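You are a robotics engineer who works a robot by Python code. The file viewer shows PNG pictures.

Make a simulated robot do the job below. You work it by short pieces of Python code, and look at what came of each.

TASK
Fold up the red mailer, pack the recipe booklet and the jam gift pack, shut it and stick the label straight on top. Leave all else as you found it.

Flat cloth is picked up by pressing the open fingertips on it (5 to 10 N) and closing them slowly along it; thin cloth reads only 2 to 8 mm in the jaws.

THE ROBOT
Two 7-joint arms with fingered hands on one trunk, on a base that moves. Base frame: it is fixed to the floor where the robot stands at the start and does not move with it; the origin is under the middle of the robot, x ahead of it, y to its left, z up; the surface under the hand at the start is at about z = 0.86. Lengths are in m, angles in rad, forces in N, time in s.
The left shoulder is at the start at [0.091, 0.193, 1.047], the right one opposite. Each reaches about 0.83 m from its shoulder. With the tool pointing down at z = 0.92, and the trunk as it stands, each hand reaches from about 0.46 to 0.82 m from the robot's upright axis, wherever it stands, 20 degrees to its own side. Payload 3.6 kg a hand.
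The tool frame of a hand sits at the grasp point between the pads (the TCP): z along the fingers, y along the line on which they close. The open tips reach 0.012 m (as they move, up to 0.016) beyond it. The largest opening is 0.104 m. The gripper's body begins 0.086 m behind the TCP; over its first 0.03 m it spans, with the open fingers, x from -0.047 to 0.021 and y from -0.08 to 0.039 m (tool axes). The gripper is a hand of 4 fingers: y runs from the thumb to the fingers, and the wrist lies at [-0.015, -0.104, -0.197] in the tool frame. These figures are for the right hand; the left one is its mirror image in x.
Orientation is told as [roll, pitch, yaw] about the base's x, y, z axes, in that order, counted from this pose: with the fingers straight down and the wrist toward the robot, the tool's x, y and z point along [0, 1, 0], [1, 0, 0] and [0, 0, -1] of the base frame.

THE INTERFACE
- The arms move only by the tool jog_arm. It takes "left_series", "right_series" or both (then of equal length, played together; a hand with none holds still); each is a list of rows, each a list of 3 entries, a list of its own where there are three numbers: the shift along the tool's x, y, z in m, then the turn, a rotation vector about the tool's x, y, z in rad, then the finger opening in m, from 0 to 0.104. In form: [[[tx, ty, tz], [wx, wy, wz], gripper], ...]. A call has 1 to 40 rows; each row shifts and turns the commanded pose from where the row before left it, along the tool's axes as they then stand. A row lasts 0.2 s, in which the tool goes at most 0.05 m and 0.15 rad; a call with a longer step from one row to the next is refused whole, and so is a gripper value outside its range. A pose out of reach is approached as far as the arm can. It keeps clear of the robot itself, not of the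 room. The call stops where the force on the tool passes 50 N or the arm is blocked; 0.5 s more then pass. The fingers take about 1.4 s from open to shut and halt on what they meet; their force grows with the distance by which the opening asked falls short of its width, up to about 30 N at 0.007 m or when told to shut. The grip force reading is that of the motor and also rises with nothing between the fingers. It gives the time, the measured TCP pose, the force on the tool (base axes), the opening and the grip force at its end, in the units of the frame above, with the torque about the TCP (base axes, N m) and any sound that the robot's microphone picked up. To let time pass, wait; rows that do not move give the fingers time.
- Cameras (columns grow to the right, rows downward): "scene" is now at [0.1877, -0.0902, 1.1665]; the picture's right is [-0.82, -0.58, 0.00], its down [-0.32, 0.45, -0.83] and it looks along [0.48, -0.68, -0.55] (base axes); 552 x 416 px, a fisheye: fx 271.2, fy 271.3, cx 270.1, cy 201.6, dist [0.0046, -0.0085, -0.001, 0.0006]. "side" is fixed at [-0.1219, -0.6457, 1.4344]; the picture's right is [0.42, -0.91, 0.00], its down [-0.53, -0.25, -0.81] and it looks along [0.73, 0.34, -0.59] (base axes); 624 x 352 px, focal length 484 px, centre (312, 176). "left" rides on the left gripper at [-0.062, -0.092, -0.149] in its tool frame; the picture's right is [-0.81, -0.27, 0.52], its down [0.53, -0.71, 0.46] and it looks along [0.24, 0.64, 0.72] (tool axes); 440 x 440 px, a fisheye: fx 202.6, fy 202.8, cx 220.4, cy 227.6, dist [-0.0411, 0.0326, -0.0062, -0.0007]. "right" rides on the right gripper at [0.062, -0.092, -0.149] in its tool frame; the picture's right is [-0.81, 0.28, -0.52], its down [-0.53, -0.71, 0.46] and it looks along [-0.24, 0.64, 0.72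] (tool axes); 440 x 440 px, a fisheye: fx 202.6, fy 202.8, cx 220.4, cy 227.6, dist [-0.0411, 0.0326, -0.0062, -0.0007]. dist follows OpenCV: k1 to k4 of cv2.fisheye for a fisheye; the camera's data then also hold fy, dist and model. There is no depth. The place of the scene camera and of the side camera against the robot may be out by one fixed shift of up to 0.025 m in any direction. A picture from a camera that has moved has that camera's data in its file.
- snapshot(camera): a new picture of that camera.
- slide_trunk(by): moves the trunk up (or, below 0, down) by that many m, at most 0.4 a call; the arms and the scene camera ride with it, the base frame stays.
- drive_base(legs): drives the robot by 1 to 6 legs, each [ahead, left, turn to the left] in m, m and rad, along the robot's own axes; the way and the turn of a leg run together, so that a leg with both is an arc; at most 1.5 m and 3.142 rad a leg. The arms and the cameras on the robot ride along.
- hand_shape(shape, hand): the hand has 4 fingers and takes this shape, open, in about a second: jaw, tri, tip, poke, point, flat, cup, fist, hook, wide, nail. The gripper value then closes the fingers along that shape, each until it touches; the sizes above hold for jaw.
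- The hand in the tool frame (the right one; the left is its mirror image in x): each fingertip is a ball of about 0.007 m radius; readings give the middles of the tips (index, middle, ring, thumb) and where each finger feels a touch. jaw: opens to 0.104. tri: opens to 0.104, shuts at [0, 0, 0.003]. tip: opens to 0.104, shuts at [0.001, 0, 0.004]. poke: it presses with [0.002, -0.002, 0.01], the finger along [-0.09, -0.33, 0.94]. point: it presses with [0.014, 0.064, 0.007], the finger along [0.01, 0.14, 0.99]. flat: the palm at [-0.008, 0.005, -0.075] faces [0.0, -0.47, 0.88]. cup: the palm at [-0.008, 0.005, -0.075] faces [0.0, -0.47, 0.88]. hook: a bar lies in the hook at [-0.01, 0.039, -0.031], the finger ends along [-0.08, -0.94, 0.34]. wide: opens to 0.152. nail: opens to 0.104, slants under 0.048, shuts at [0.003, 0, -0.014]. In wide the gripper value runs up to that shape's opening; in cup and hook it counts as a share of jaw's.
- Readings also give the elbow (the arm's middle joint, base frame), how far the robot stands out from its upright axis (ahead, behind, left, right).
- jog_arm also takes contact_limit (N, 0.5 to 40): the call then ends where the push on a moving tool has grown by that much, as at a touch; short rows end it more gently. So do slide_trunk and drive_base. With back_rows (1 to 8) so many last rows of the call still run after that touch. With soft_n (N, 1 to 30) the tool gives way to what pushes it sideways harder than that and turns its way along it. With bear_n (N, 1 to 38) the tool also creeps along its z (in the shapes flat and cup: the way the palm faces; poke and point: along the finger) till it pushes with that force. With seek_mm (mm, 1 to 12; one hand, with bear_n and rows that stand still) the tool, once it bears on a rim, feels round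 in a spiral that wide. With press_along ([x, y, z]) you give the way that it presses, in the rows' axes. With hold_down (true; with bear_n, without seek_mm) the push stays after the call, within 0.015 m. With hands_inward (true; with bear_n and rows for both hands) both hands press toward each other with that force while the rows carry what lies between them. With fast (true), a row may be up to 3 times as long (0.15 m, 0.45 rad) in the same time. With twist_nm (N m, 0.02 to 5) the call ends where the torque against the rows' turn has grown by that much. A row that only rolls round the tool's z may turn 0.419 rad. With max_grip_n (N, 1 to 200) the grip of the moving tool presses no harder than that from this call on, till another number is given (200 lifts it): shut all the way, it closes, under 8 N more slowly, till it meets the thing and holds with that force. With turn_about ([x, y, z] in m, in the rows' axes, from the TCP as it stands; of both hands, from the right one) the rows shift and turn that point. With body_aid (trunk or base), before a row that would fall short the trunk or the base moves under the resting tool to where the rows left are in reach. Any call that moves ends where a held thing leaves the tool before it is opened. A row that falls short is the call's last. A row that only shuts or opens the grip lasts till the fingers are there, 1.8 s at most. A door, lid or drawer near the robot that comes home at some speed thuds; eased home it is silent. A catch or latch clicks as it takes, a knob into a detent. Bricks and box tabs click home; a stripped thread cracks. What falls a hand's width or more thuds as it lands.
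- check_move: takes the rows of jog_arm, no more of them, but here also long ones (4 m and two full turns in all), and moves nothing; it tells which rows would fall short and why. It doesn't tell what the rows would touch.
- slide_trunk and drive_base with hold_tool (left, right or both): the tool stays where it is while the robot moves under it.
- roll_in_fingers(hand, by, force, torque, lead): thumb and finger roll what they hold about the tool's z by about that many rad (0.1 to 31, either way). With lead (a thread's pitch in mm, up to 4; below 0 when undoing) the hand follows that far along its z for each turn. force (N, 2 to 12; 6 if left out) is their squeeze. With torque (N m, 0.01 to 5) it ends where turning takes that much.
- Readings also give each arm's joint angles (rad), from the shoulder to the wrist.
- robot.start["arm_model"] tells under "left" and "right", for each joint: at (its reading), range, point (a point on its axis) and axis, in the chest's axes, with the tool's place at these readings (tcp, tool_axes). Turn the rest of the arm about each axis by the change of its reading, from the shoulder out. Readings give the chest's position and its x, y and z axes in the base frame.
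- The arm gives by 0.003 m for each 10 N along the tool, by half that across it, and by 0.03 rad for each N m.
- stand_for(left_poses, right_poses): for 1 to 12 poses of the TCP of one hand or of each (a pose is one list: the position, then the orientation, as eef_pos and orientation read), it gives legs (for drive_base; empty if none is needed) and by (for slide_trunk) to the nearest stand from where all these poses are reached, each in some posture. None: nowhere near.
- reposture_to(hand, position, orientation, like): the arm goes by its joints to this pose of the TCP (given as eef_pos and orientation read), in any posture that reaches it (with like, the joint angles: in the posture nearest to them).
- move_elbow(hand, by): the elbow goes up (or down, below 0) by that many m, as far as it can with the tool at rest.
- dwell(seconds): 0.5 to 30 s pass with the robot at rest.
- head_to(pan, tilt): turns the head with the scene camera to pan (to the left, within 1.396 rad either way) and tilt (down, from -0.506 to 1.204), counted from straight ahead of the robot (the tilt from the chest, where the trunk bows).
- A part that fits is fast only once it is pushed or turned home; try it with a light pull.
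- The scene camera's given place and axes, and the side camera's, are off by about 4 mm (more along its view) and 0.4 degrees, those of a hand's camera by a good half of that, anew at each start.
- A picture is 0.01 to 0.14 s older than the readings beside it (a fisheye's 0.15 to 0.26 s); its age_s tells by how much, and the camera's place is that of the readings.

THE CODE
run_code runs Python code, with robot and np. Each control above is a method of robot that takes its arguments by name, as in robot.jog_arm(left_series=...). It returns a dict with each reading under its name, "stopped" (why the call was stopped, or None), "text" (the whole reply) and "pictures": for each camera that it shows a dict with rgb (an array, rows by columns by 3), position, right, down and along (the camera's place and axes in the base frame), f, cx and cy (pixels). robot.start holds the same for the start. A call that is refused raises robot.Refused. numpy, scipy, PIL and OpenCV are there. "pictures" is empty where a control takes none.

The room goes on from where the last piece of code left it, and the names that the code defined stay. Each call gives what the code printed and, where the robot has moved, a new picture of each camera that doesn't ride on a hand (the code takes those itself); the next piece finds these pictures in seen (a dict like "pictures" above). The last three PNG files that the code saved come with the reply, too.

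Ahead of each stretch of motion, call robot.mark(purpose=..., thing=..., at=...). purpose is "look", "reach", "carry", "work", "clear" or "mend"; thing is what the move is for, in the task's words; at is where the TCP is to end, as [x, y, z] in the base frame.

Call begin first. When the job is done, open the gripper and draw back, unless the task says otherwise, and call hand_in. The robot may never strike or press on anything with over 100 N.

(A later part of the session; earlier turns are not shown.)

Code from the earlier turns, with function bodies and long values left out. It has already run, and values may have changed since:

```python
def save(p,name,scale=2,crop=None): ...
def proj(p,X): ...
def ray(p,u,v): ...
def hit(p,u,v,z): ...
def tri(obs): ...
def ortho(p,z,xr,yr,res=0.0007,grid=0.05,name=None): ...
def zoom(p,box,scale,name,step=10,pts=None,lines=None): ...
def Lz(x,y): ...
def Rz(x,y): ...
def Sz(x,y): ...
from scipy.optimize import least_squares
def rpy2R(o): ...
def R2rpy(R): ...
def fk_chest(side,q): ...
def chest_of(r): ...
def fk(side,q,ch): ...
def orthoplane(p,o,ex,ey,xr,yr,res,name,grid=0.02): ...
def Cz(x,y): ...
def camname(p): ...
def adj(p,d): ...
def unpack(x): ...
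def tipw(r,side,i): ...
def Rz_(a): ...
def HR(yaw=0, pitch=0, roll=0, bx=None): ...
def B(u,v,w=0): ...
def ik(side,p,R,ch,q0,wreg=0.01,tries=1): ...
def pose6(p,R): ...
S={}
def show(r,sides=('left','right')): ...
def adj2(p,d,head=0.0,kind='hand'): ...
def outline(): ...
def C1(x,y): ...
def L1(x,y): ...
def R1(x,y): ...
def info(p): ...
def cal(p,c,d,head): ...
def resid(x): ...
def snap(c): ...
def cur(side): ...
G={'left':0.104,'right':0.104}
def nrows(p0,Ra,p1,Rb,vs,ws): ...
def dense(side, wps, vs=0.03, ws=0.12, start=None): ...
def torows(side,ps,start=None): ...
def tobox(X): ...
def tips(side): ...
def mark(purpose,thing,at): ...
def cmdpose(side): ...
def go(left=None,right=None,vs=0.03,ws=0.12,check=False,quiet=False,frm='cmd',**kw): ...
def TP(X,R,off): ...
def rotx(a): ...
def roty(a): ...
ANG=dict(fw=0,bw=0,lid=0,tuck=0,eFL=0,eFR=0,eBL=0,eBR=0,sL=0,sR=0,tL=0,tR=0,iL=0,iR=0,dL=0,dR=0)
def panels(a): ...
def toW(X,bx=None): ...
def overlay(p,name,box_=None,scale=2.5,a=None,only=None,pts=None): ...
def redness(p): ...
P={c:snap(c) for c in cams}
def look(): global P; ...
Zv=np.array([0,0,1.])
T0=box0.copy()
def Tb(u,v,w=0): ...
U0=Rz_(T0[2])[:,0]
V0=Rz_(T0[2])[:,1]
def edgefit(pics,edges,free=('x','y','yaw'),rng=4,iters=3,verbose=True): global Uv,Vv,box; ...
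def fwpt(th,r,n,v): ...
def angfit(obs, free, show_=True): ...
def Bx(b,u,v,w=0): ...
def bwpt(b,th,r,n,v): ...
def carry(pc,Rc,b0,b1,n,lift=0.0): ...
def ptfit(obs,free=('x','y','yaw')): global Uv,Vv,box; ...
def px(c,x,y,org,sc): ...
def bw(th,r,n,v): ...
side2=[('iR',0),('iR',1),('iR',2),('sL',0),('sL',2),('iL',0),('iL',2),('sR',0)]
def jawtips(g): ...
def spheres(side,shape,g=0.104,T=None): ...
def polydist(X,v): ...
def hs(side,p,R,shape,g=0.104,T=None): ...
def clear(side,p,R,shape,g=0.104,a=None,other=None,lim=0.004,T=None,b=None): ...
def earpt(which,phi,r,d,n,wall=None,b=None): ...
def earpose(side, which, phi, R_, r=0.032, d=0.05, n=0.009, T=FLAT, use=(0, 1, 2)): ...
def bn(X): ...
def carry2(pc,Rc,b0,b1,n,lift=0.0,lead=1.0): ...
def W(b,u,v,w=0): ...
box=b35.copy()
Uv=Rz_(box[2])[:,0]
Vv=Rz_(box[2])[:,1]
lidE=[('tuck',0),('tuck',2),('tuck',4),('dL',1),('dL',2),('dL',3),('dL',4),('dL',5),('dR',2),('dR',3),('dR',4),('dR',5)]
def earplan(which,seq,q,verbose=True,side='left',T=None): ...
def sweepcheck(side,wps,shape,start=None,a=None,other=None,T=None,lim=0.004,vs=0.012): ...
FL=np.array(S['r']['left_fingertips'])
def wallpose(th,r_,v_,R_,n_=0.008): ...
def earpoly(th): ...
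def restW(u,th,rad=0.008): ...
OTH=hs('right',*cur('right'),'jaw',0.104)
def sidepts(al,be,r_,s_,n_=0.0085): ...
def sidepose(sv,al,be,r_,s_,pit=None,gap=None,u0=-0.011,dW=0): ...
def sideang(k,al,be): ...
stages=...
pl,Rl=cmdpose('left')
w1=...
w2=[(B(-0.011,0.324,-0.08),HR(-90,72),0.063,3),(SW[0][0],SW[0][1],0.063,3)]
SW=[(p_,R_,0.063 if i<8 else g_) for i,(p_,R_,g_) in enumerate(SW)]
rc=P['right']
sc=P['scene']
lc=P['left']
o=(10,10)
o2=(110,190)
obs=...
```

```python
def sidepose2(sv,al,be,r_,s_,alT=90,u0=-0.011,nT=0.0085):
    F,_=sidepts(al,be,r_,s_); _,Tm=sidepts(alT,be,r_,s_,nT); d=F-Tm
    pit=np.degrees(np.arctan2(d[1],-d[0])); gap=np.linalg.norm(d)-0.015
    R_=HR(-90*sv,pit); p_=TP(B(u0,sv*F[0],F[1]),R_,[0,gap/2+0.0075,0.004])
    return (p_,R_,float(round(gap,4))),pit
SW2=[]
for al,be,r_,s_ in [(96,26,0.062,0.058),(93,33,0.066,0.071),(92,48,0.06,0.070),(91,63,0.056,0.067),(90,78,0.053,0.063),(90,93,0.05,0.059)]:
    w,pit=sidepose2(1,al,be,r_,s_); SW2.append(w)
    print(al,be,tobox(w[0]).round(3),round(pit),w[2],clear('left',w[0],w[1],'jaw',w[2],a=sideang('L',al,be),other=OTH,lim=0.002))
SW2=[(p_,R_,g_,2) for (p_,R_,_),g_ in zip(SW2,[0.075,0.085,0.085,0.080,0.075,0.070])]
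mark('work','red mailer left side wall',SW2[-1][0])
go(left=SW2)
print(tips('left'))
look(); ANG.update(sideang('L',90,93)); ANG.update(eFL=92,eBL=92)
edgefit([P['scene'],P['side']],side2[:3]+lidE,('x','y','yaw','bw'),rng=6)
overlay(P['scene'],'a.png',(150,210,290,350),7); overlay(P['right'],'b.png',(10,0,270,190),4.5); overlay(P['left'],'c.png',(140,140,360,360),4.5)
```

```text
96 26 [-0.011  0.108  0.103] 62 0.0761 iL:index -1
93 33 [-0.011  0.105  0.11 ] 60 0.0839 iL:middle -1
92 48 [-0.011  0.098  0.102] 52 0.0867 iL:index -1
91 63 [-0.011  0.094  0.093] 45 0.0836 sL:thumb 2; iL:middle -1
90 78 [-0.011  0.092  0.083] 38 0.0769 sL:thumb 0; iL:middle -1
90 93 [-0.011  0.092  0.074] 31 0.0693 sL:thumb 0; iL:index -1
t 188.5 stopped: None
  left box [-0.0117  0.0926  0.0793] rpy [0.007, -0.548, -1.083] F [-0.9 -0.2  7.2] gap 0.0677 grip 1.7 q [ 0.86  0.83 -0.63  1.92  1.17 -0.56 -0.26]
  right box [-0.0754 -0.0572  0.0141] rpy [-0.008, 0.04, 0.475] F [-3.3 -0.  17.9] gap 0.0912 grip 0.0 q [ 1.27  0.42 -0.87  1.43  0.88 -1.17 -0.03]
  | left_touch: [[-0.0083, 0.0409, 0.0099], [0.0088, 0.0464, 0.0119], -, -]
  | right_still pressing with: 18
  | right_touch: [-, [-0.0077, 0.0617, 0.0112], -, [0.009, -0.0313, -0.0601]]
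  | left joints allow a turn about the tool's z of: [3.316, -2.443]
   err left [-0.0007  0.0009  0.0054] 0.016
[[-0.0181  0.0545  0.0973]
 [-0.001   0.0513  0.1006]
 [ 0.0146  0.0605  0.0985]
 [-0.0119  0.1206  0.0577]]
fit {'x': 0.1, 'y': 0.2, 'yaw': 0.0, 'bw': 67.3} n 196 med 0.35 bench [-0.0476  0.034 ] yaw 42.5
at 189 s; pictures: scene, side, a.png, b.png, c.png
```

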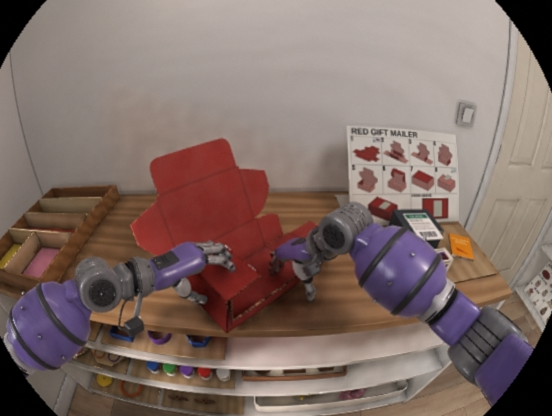

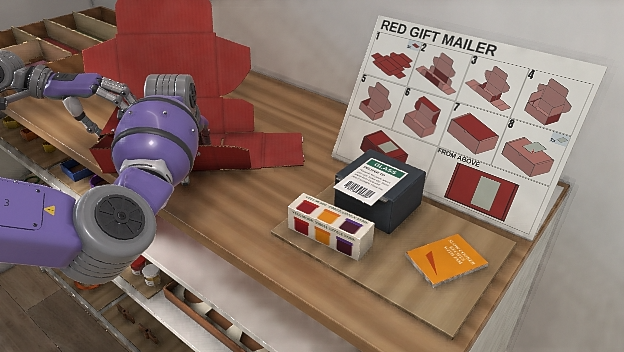

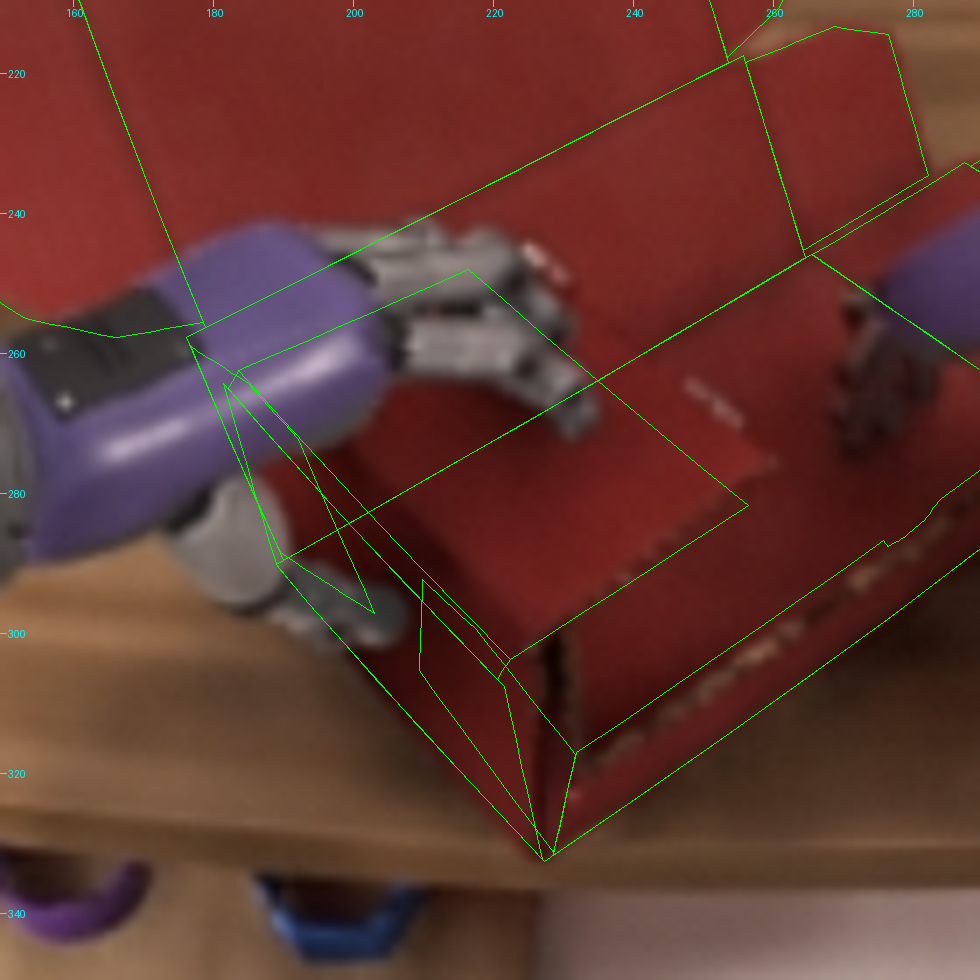

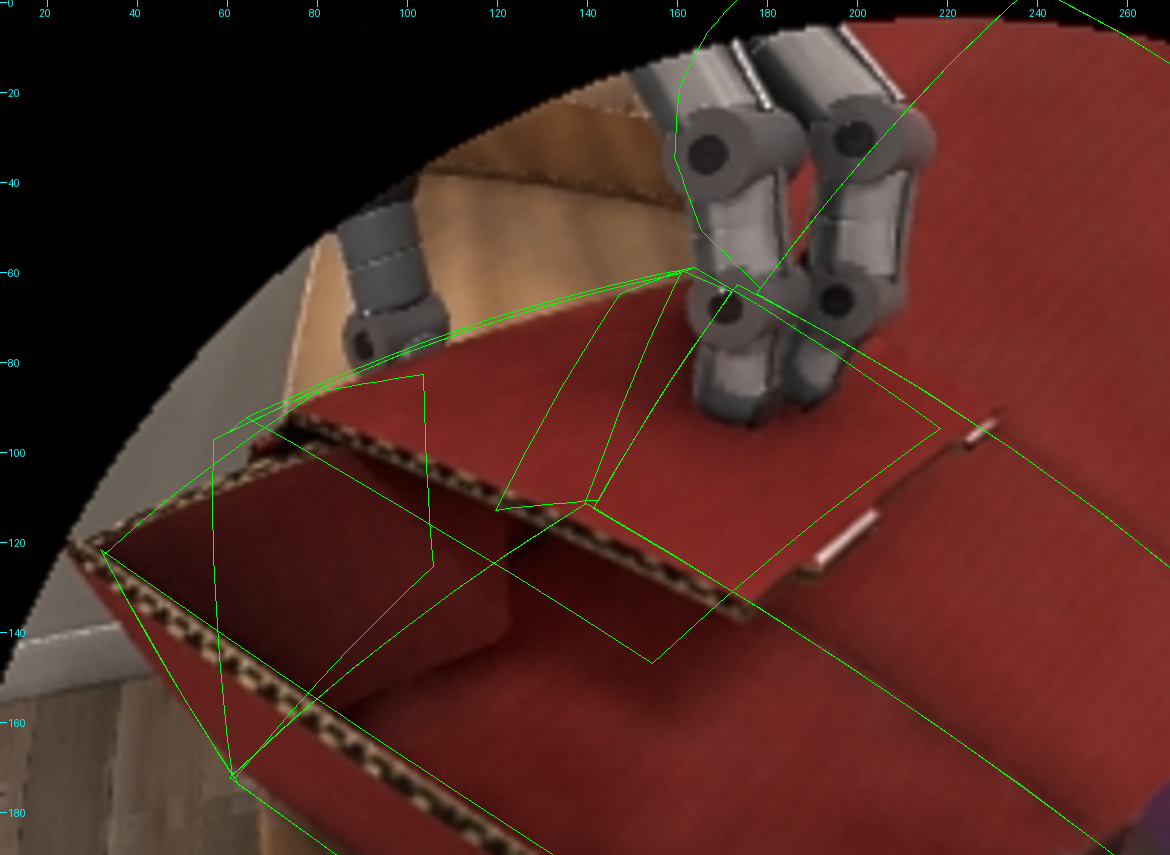

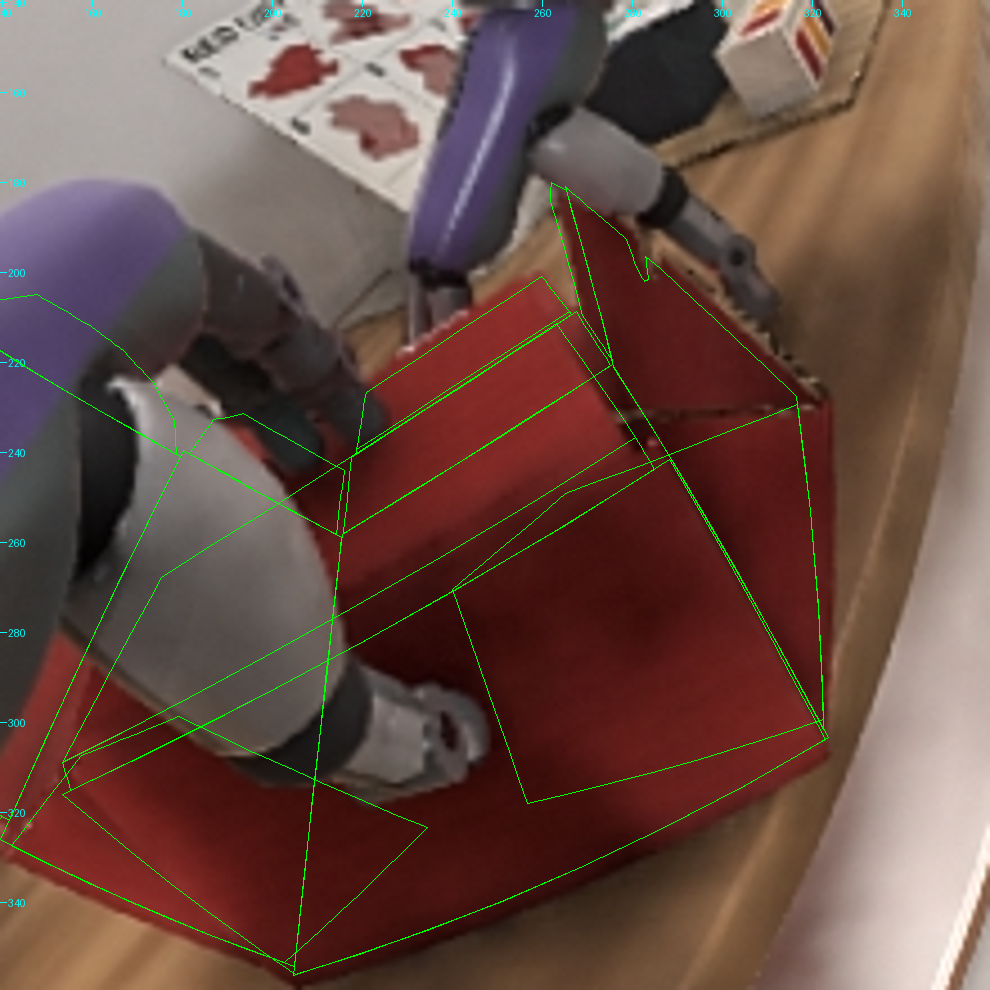

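```python
def pose_FT(sv,F,Tm,u0=-0.011):
    F=np.array(F); d=F-np.array(Tm); pit=np.degrees(np.arctan2(d[1],-d[0])); gap=np.linalg.norm(d)-0.015
    R_=HR(-90*sv,pit); return (TP(B(u0,sv*F[0],F[1]),R_,[0,gap/2+0.0075,0.004]),R_,float(round(gap,4)))
pl,Rl=cmdpose('left')
w=[(pl+Zv*0.005,Rl,0.070,1),(pl+Zv*0.0055+Vv*0.012,Rl,0.070,3)]
mark('work','red mailer left side wall',w[-1][0])
go(left=w)
print(tips('left'))
look(); ANG.update(sideang('L',90,88)); ANG.update(eFL=95,eBL=95)
edgefit([P['scene'],P['side']],side2[:3]+lidE,('x','y','yaw','bw'),rng=6)
overlay(P['scene'],'a.png',(150,210,290,350),7); zoom(P['right'],(10,0,270,190),4.5,'b.png'); zoom(P['left'],(180,160,340,320),6,'c.png')
```

```text
t 193.0 stopped: stopped in row 2 (left hand): the held thing left the tool; the commanded pose is now the measured one
  left box [-0.0101  0.09    0.0822] rpy [0.016, -0.554, -1.089] F [ 0.1 -1.9  4.1] gap 0.0666 grip 0.0 q [ 0.87  0.82 -0.63  1.92  1.17 -0.56 -0.26]
  right box [-0.0752 -0.0574  0.0141] rpy [-0.008, 0.04, 0.475] F [-2.8  0.  16.8] gap 0.0902 grip 0.0 q [ 1.27  0.42 -0.87  1.43  0.88 -1.17 -0.03]
  | left_touch: [-, [0.0087, 0.0381, 0.0121], -, -]
  | right_still pressing with: 18
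  | right_touch: [-, [-0.0079, 0.0615, 0.0111], -, [0.0085, -0.0309, -0.0595]]
  | left joints allow a turn about the tool's z of: [3.316, -2.443]
  | stopped in row 2 (left hand): the held thing left the tool; the commanded pose is now the measured one
   err left [ 0.0003 -0.0156  0.0035] 0.034
[[-0.0167  0.052   0.1004]
 [ 0.0003  0.0552  0.1   ]
 [ 0.0165  0.054   0.1047]
 [-0.0089  0.1254  0.0569]]
fit {'x': -0.2, 'y': -0.3, 'yaw': 0.1, 'bw': 66.5} n 192 med 0.36 bench [-0.0477  0.0337] yaw 42.6
at 193 s; pictures: scene, side, a.png, b.png, c.png
```

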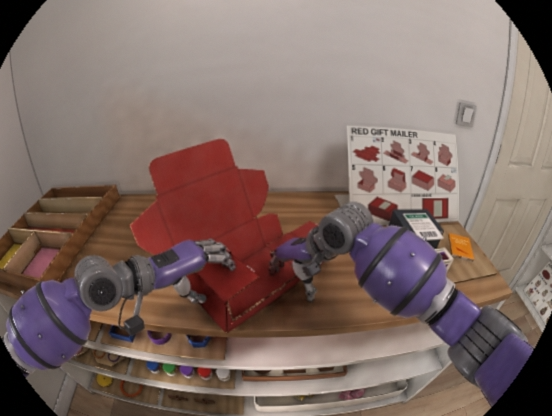

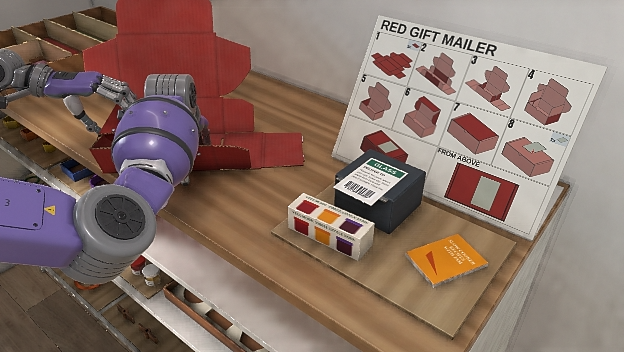

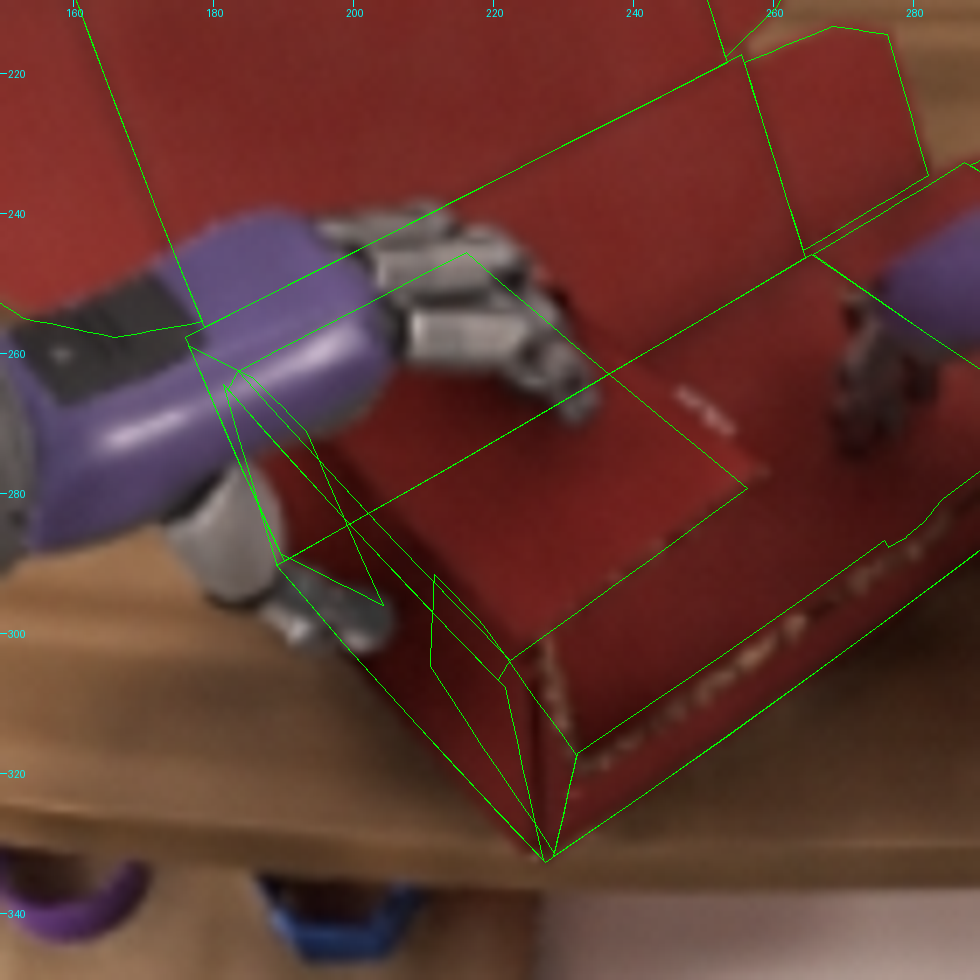

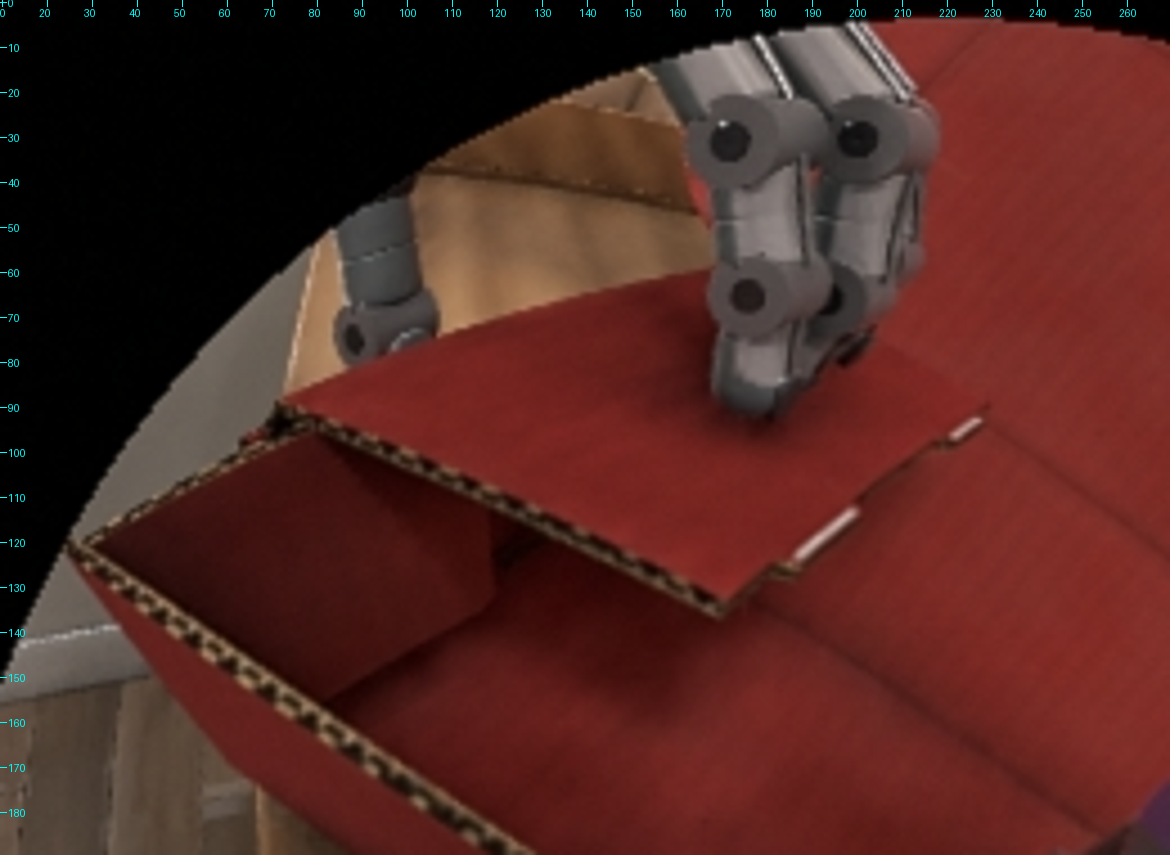

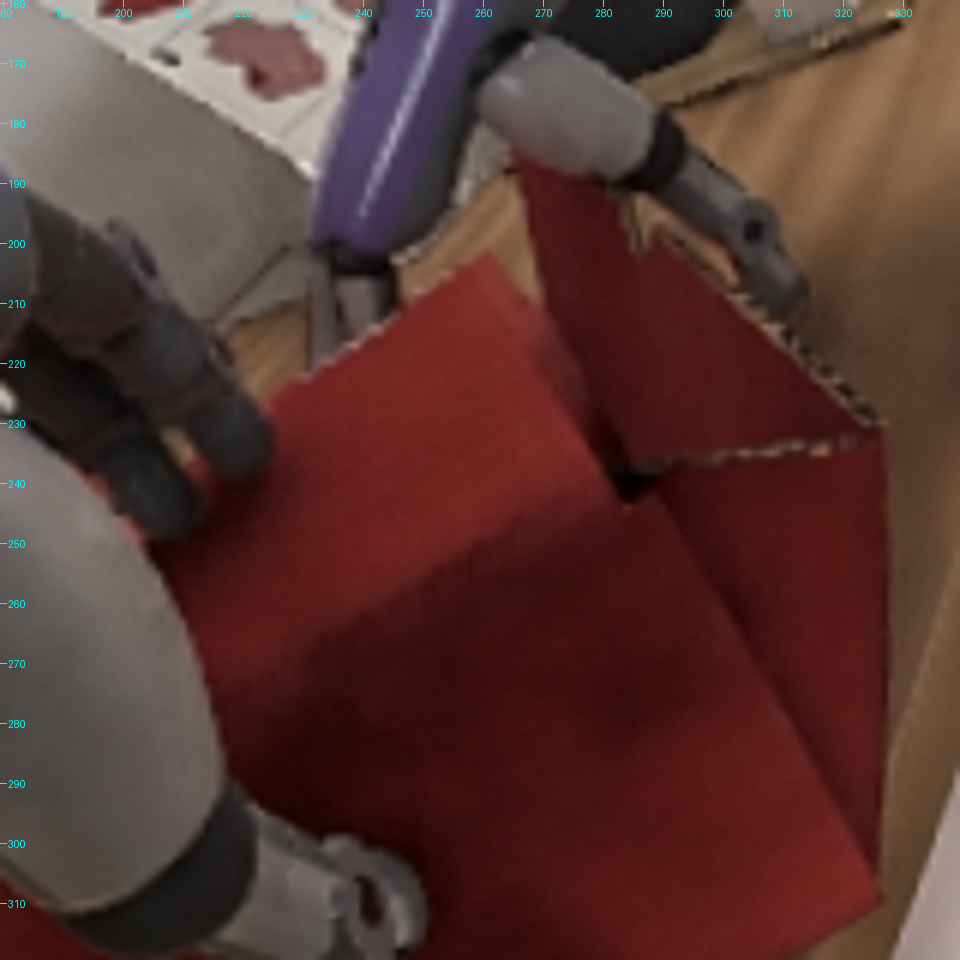

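```python
rc=P['right']; sc=P['scene']; lc=P['left']
o=(10,0); o3=(180,160)
for nm,a,b in [('H2 front',(280,403),(612,480)),('tip front',(718,602),(488,252)),('H1 front',(245,440),(660,497)),('fw top',(72,545),(884,428))]:
    X=tri([(rc,*px(0,*a,o,4.5)),(lc,*px(0,*b,o3,6))]) if False else None
def tri2(obs):
    s=least_squares(lambda X:np.concatenate([proj(p,X)-np.array(uv) for p,uv in obs]),B(0,0.1,0.08)); return tobox(s.x).round(4),s.fun.round(1)
for nm,a,b in [('H2 front',(280,403),(612,480)),('tip front',(718,602),(488,252)),('H1 front',(245,440),(660,497)),('fw top',(72,545),(884,428))]:
    print(nm,tri2([(rc,px(0,*a,o,4.5)),(lc,px(0,*b,o3,6))]))
print('H0',tobox(hit(lc,*px(0,882,905,o3,6),0.861)) if True else '')
print(tobox(rc['position']),tobox(lc['position']))
```

```text
H2 front (array([-0.0655,  0.1109,  0.0882]), array([-2.5,  2. , -3.7, -0.4]))
tip front (array([-0.0672,  0.0273,  0.098 ]), array([-1.1,  1.1, -3. , -0.9]))
H1 front (array([-0.0701,  0.1132,  0.0831]), array([-2. ,  1.4, -2.8, -0.1]))
fw top (array([-0.0988,  0.1213,  0.0774]), array([-1.8,  0.7, -2.2,  0.5]))
H0 [-0.07107191  0.12285659 -0.0018    ]
[-0.15523026  0.0048804   0.16492081] [-0.07156466  0.24687476  0.16095297]
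at 193 s; pictures: none, as the robot has not moved
```

```python
def RY(rho,yaw,b=None):
    b=box if b is None else b
    r_=np.radians(rho); y=np.array([1,0,0.]); z=np.array([0,np.cos(r_),-np.sin(r_)]); x=np.cross(y,z)
    return Rz_(b[2]+np.radians(yaw))@np.c_[x,y,z]
ch=chest_of(S['r']); q0=np.array(S['r']['right_joint angles'])
def rotbox(b,dpsi,piv,shift=(0,0)):
    X=Bx(b,*piv); c=X+Rz_(np.radians(dpsi))@(Bx(b,0,0)-X)+U0*shift[0]+V0*shift[1]
    return np.array([c[0],c[1],b[2]+np.radians(dpsi),b[3]])
for dpsi in (0,-15,-30):
    b=rotbox(box,dpsi,(0,0.08))
    print('psi',round(np.degrees(b[2]-T0[2])),bn(Bx(b,0,0)).round(3))
    for rho in (25,45,60):
        s=''
        for yaw,pt in ((-16,(-0.03,-0.175,0.06)),(-16,(0.04,-0.17,0.06)),(0,(0.035,-0.14,0.06)),(0,(0,-0.125,0.06))):
            q,e,ea,mg,pts=ik('right',Bx(b,*pt),RY(rho,yaw,b),ch,q0); s+=' | e%.3f a%.2f mg%.2f q4 %.2f q6 %.2f'%(e,ea,mg,q[3],q[5])
        print('  rho',rho,s)
```

```text
psi 43 [-0.048  0.034  0.   ]
  rho 25  | e0.037 a0.21 mg0.16 q4 0.20 q6 -1.20 | e0.056 a0.29 mg0.16 q4 0.20 q6 -1.03 | e0.068 a0.37 mg0.16 q4 0.20 q6 -1.19 | e0.053 a0.29 mg0.16 q4 0.20 q6 -1.29
  rho 45  | e0.021 a0.11 mg0.16 q4 0.20 q6 -1.14 | e0.041 a0.21 mg0.16 q4 0.20 q6 -0.97 | e0.050 a0.27 mg0.16 q4 0.20 q6 -1.14 | e0.034 a0.19 mg0.16 q4 0.20 q6 -1.24
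  rho 60  | e0.008 a0.04 mg0.17 q4 0.20 q6 -1.11 | e0.030 a0.15 mg0.16 q4 0.20 q6 -0.94 | e0.036 a0.19 mg0.16 q4 0.20 q6 -1.07 | e0.019 a0.10 mg0.16 q4 0.20 q6 -1.18
psi 28 [-0.065  0.022  0.   ]
  rho 25  | e0.000 a0.00 mg0.60 q4 0.64 q6 -1.24 | e0.014 a0.08 mg0.17 q4 0.20 q6 -1.07 | e0.029 a0.16 mg0.16 q4 0.20 q6 -1.23 | e0.014 a0.08 mg0.17 q4 0.20 q6 -1.33
  rho 45  | e0.000 a0.00 mg0.86 q4 1.01 q6 -1.11 | e0.000 a0.00 mg0.27 q4 0.30 q6 -1.06 | e0.013 a0.07 mg0.17 q4 0.20 q6 -1.17 | e0.000 a0.00 mg0.49 q4 0.53 q6 -1.27
  rho 60  | e0.000 a0.00 mg0.91 q4 1.19 q6 -1.09 | e0.000 a0.00 mg0.68 q4 0.72 q6 -1.02 | e0.000 a0.00 mg0.30 q4 0.33 q6 -1.15 | e0.000 a0.00 mg0.74 q4 0.91 q6 -1.18
psi 13 [-0.084  0.015  0.   ]
  rho 25  | e0.000 a0.00 mg0.94 q4 1.46 q6 -0.89 | e0.000 a0.00 mg0.84 q4 1.13 q6 -0.88 | e0.000 a0.00 mg0.73 q4 0.80 q6 -1.19 | e0.000 a0.00 mg0.79 q4 1.11 q6 -1.14
  rho 45  | e0.000 a0.00 mg0.88 q4 1.63 q6 -0.96 | e0.000 a0.00 mg0.91 q4 1.31 q6 -0.93 | e0.000 a0.00 mg0.84 q4 1.11 q6 -1.08 | e0.000 a0.00 mg0.92 q4 1.35 q6 -1.06
  rho 60  | e0.000 a0.00 mg0.80 q4 1.72 q6 -1.11 | e0.000 a0.00 mg0.91 q4 1.40 q6 -1.06 | e0.000 a0.00 mg0.88 q4 1.27 q6 -1.08 | e0.000 a0.00 mg0.91 q4 1.49 q6 -1.09
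at 193 s; pictures: none, as the robot has not moved
```

```python
ANG.update(sL=96,tL=39,iL=39,eFL=108,eBL=112,fw=70.5)
pr,Rr=cmdpose('right')
Rp=HR(0,15); pp=fwpt(70.5,0.062,0.001,-0.058)
w=[(B(-0.082,-0.058,0.026),HR(0,-1),0.104,2),(pp+Uv*0.004-Zv*0.004,Rp,0.05,4),(pp,Rp,0.0,1)]
b13=rotbox(box,-30,(0,0.06))
pl,Rl=cmdpose('left')
go(right=w+carry2(pp,Rp,box,b13,10),left=[(pl,Rl,0.07,7)]+carry2(pl,Rl,box,b13,10),check=True)
print(bn(Bx(b13,0,0)),tobox(pl))
mark('reach','red mailer front wall',pp)
go(right=w,max_grip_n=18)
print(tips('right'),tips('left'))
look(); edgefit([P['scene'],P['side']],side2[:3]+lidE,('x','y','yaw','bw'),rng=6)
overlay(P['scene'],'a.png',(110,130,400,416),3.5)
```

```text
17 rows: every row is in reach
left 
[-0.0752505   0.01936051  0.        ] [-0.01074364  0.0909653   0.07969662]
t 200.7 stopped: None
  left box [-0.0092  0.0905  0.0807] rpy [0.01, -0.55, -1.087] F [-0.1  0.3  2.4] gap 0.0679 grip 0.0 q [ 0.87  0.83 -0.63  1.92  1.17 -0.56 -0.26]
  right box [-0.0924 -0.0571  0.0581] rpy [0.001, -0.262, 0.495] F [-0.4  0.3  0.4] gap 0.0395 grip 0.0 q [ 1.1   0.6  -0.72  1.72  0.93 -0.95 -0.05]
  | left_touch: [-, [0.0089, 0.0419, 0.0138], -, -]
  | right joints allow a turn about the tool's z of: [2.443, -2.793]
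   err right [ 0.002   0.0009 -0.    ] 0.001
[[-0.0678 -0.0518  0.061 ]
 [-0.0675 -0.068   0.0607]
 [-0.0676 -0.0838  0.0641]
 [-0.1211 -0.0564  0.0472]] [[-0.0158  0.0524  0.0988]
 [ 0.0018  0.0525  0.0996]
 [ 0.0174  0.0543  0.1029]
 [-0.0081  0.126   0.0555]]
fit {'x': -0.1, 'y': 0.1, 'yaw': -0.0, 'bw': 67.2} n 188 med 0.35 bench [-0.0479  0.0338] yaw 42.5
at 201 s; pictures: scene, side, a.png
```

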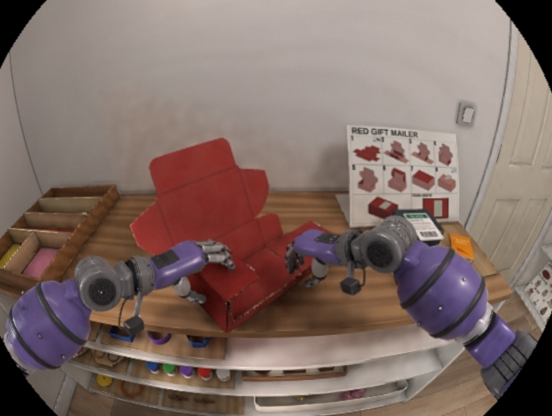

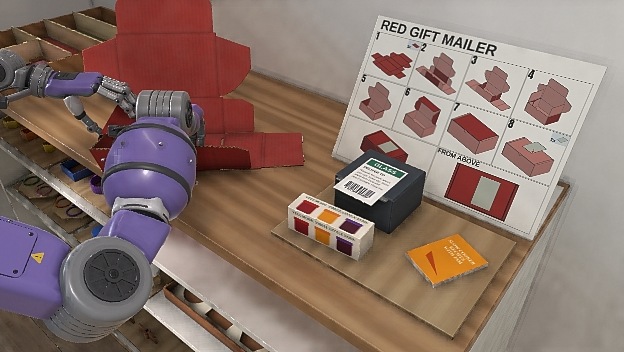

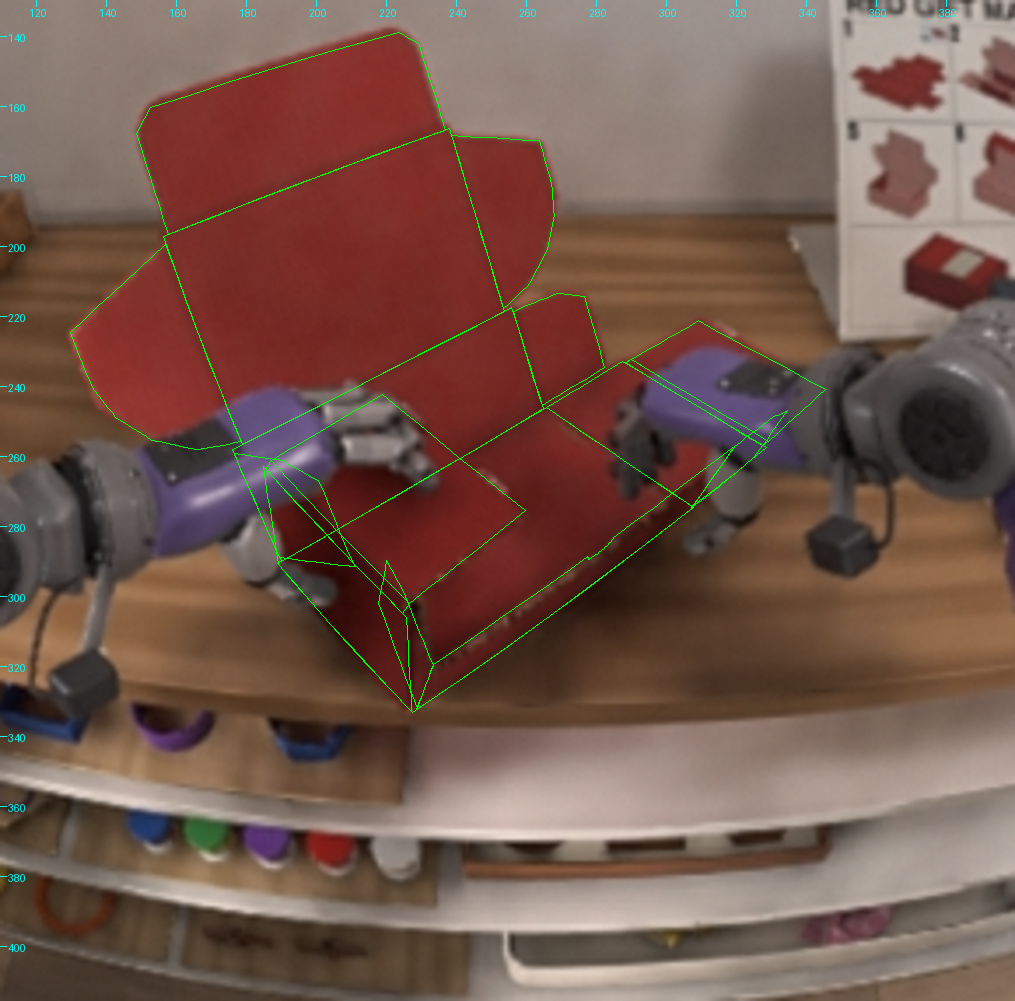

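```python
pr,Rr=cmdpose('right'); pl,Rl=cmdpose('left')
mark('carry','red mailer',Bx(b13,*tobox(pr)))
show(robot.jog_arm(right_series=[[[0,0,0],[0,0,0],0.0]]))
go(right=carry2(pr,Rr,box,b13,10),left=carry2(pl,Rl,box,b13,10))
box=b13.copy(); Uv=Rz_(box[2])[:,0]; Vv=Rz_(box[2])[:,1]
look(); overlay(P['scene'],'a.png',(130,130,420,416),3.5); overlay(P['side'],'b.png',(0,0,360,300),3)
```

```text
t 202.3 stopped: None
  left box [-0.0082  0.0917  0.0804] rpy [0.009, -0.55, -1.085] F [0.3 0.9 3. ] gap 0.068 grip 0.0 q [ 0.86  0.82 -0.63  1.92  1.17 -0.56 -0.26]
  right box [-0.0924 -0.0571  0.0577] rpy [0.0, -0.261, 0.499] F [ 0.3 -0.1  0.2] gap 0.0002 grip 18.1 q [ 1.1   0.6  -0.72  1.72  0.93 -0.95 -0.05]
  | left_mean force: [-0.48, 0.42, 2.64]
  | left_touch: [-, [0.0091, 0.0417, 0.0119], -, -]
  | right_mean force: [-0.09, 0.17, 0.31]
  | right_touch: [[0.0051, 0.0004, 0.0035], [-0.0116, 0.0, 0.004], [-0.0269, -0.0005, 0.0012], [0.0002, -0.0039, 0.0021]]
  | right joints allow a turn about the tool's z of: [2.443, -2.793]
t 204.9 stopped: None
  left box [0.0067 0.0919 0.0798] rpy [0.001, -0.554, -1.606] F [-0.8 -0.2  2.4] gap 0.0674 grip 0.1 q [ 1.11  0.68 -0.63  1.4   1.96 -1.1  -1.21]
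  right box [-0.1464  0.0096  0.0578] rpy [0.006, -0.275, -0.066] F [ 0.5 -1.   1.9] gap 0.0002 grip 17.7 q [ 0.8   0.46 -0.72  2.2   0.07 -1.4   0.71]
  | left_touch: [-, [0.0101, 0.0413, 0.012], -, -]
  | right_touch: [[0.0056, 0.0004, 0.0048], [-0.0114, 0.0007, 0.0042], [-0.0278, -0.0011, 0.0011], [0.0, -0.0036, 0.002]]
  | left joints allow a turn about the tool's z of: [2.094, -0.698]
  | right joints allow a turn about the tool's z of: [1.571, -4.189]
   err left [ 0.0003 -0.0007  0.0006] 0.008
   err right [0.0004 0.0015 0.0016] 0.009
at 205 s; pictures: scene, side, a.png, b.png
```

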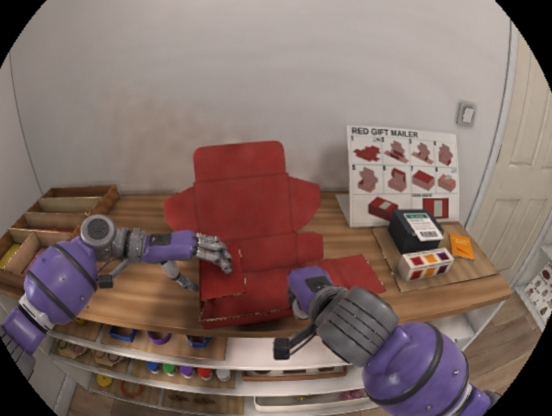

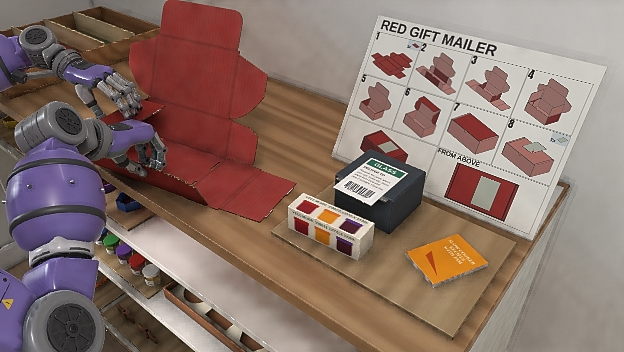

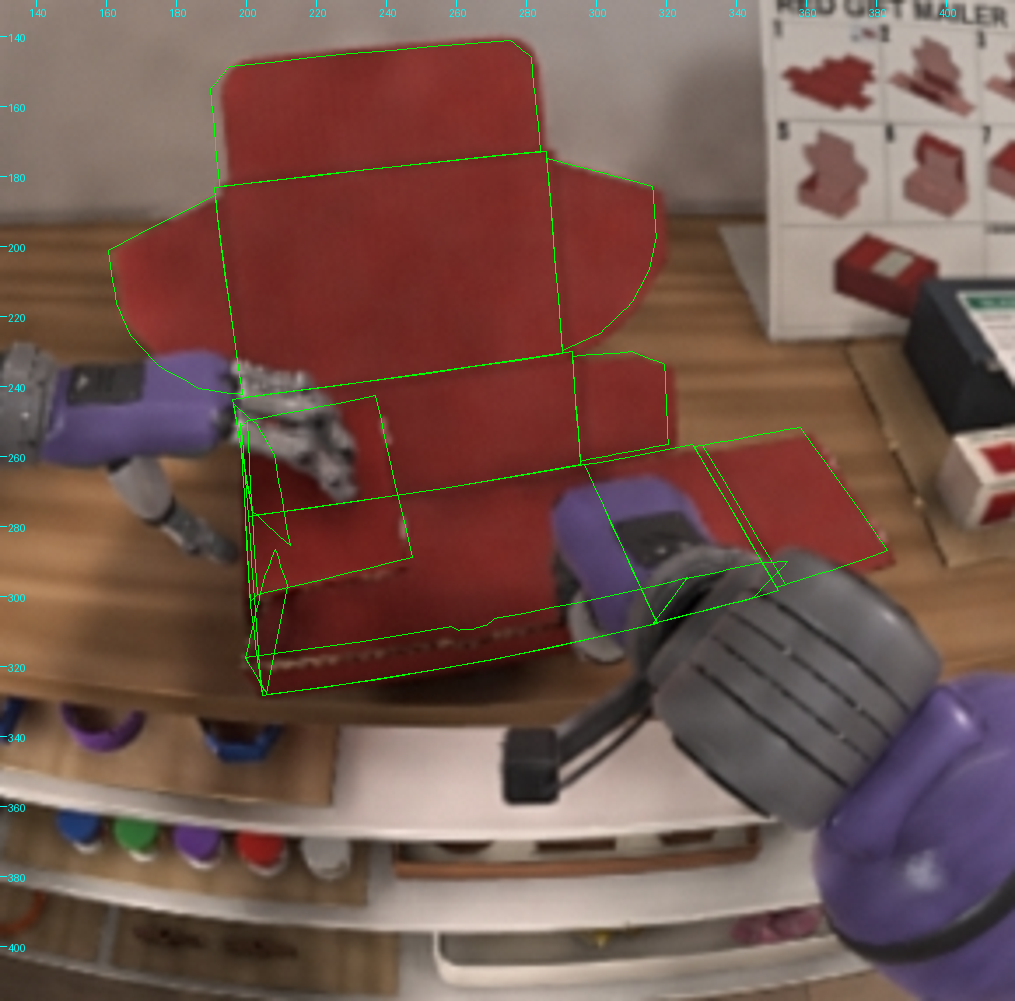

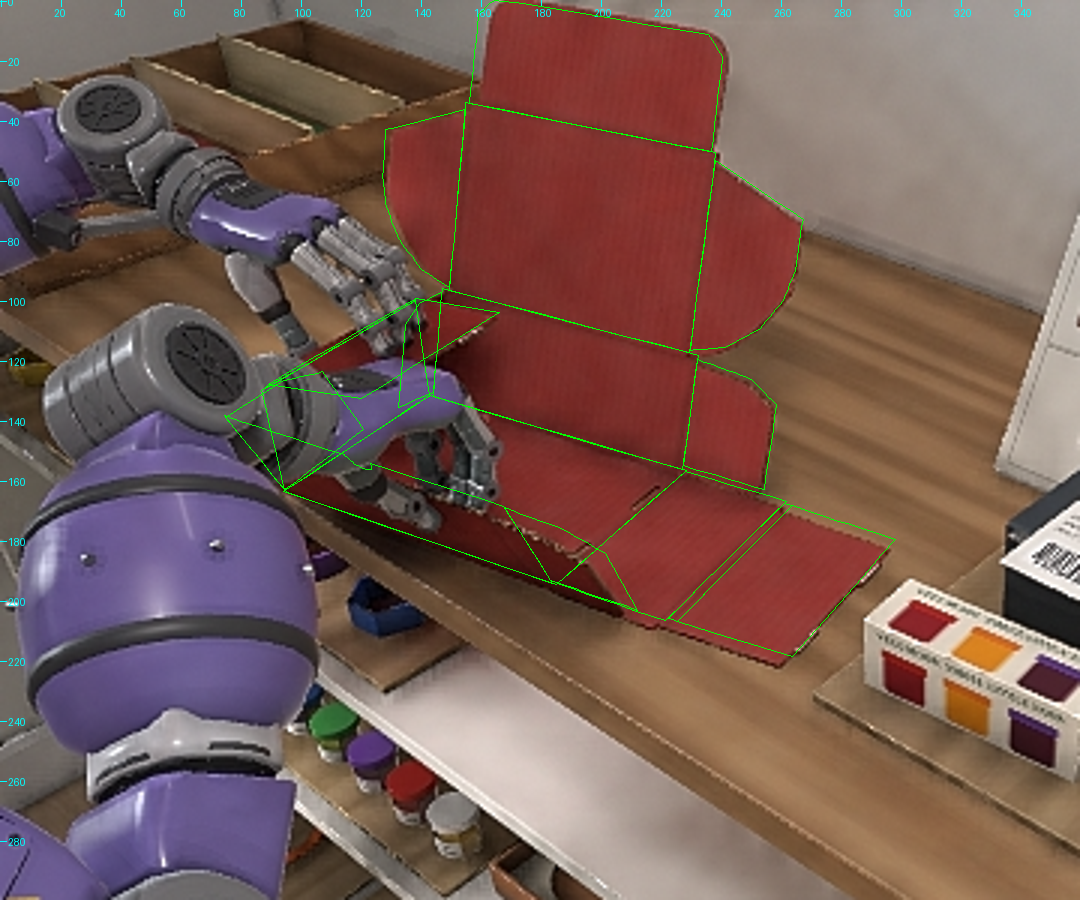

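```python
edgefit([P['scene'],P['side']],side2[:3]+[('sR',0),('sR',2)]+lidE,('x','y','yaw','bw'),rng=6)
edgefit([P['side'],P['right']],[('eFR',1),('eFR',2),('eFR',3),('fw',1),('fw',6)],('fw',))
print(tips('left'),tips('right'))
pr,Rr=cmdpose('right')
Rs=RY(55,-10); ps=B(-0.02,-0.235,0.075)
w=[(pr,Rr,0.05,2),(pr+Zv*0.052-Uv*0.012,HR(0,10),0.07,2),(B(-0.06,-0.16,0.118),RY(70,-6),0.104),(B(-0.03,-0.225,0.10),Rs,0.104),(ps,Rs,0.104,1)]
sweepcheck('right',w[1:],'jaw',start=(pr,Rr))
mark('reach','red mailer right ears',ps)
go(right=w,quiet=True)
show(robot.hand_shape(shape='wide',hand='right')); G['right']=0.152
print(S['r']['right_fingertips']); print(tips('right'))
look(); edgefit([P['scene'],P['side']],side2[:3]+[('sR',0),('sR',2)]+lidE,('x','y','yaw','bw'),rng=6)
overlay(P['scene'],'a.png',(160,170,460,416),3.5); overlay(P['side'],'b.png',(60,40,360,300),3.5); overlay(P['right'],'c.png',(40,40,400,400),2.8)
```

```text
fit {'x': -4.6, 'y': -0.6, 'yaw': -2.3, 'bw': 66.4} n 235 med 0.48 bench [-0.0795  0.0176] yaw 11.2
fit {'fw': 67.5} n 15 med 1.19 bench [-0.0795  0.0176] yaw 11.2
[[-0.0134  0.0535  0.0981]
 [ 0.0035  0.0552  0.0981]
 [ 0.0197  0.0562  0.1019]
 [-0.0077  0.1271  0.0545]] [[-0.091  -0.0526  0.0548]
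 [-0.0898 -0.0691  0.0566]
 [-0.0925 -0.0861  0.0577]
 [-0.1028 -0.0582  0.053 ]]
   err right [0.0021 0.0026 0.0011] 0.009
t 210.2 stopped: None
  left box [-0.0071  0.0923  0.0789] rpy [0.006, -0.549, -1.61] F [-0.9  0.5  2.5] gap 0.068 grip 0.0 q [ 1.11  0.68 -0.63  1.4   1.96 -1.1  -1.21]
  right box [-0.018  -0.2325  0.0761] rpy [0.611, 0.001, -0.221] F [ 0.  -0.2  0.6] gap 0.1494 grip 0.1 q [ 0.97  0.5  -0.09  1.48  1.01 -1.29  0.25]
  | left_touch: [-, [0.0103, 0.0424, 0.0123], -, -]
[[0.0058, 0.0837, -0.0138], [-0.0125, 0.0807, -0.0123], [-0.028, 0.0819, -0.0157], [0.0008, -0.0831, -0.0133]]
[[ 0.064  -0.2497  0.0906]
 [ 0.0586 -0.2631  0.0789]
 [ 0.0573 -0.2778  0.0728]
 [-0.1011 -0.2254  0.0875]]
fit {'x': -0.3, 'y': 0.0, 'yaw': -0.3, 'bw': 66.5} n 224 med 0.42 bench [-0.0798  0.0176] yaw 11.0
at 210 s; pictures: scene, side, a.png, b.png, c.png
```

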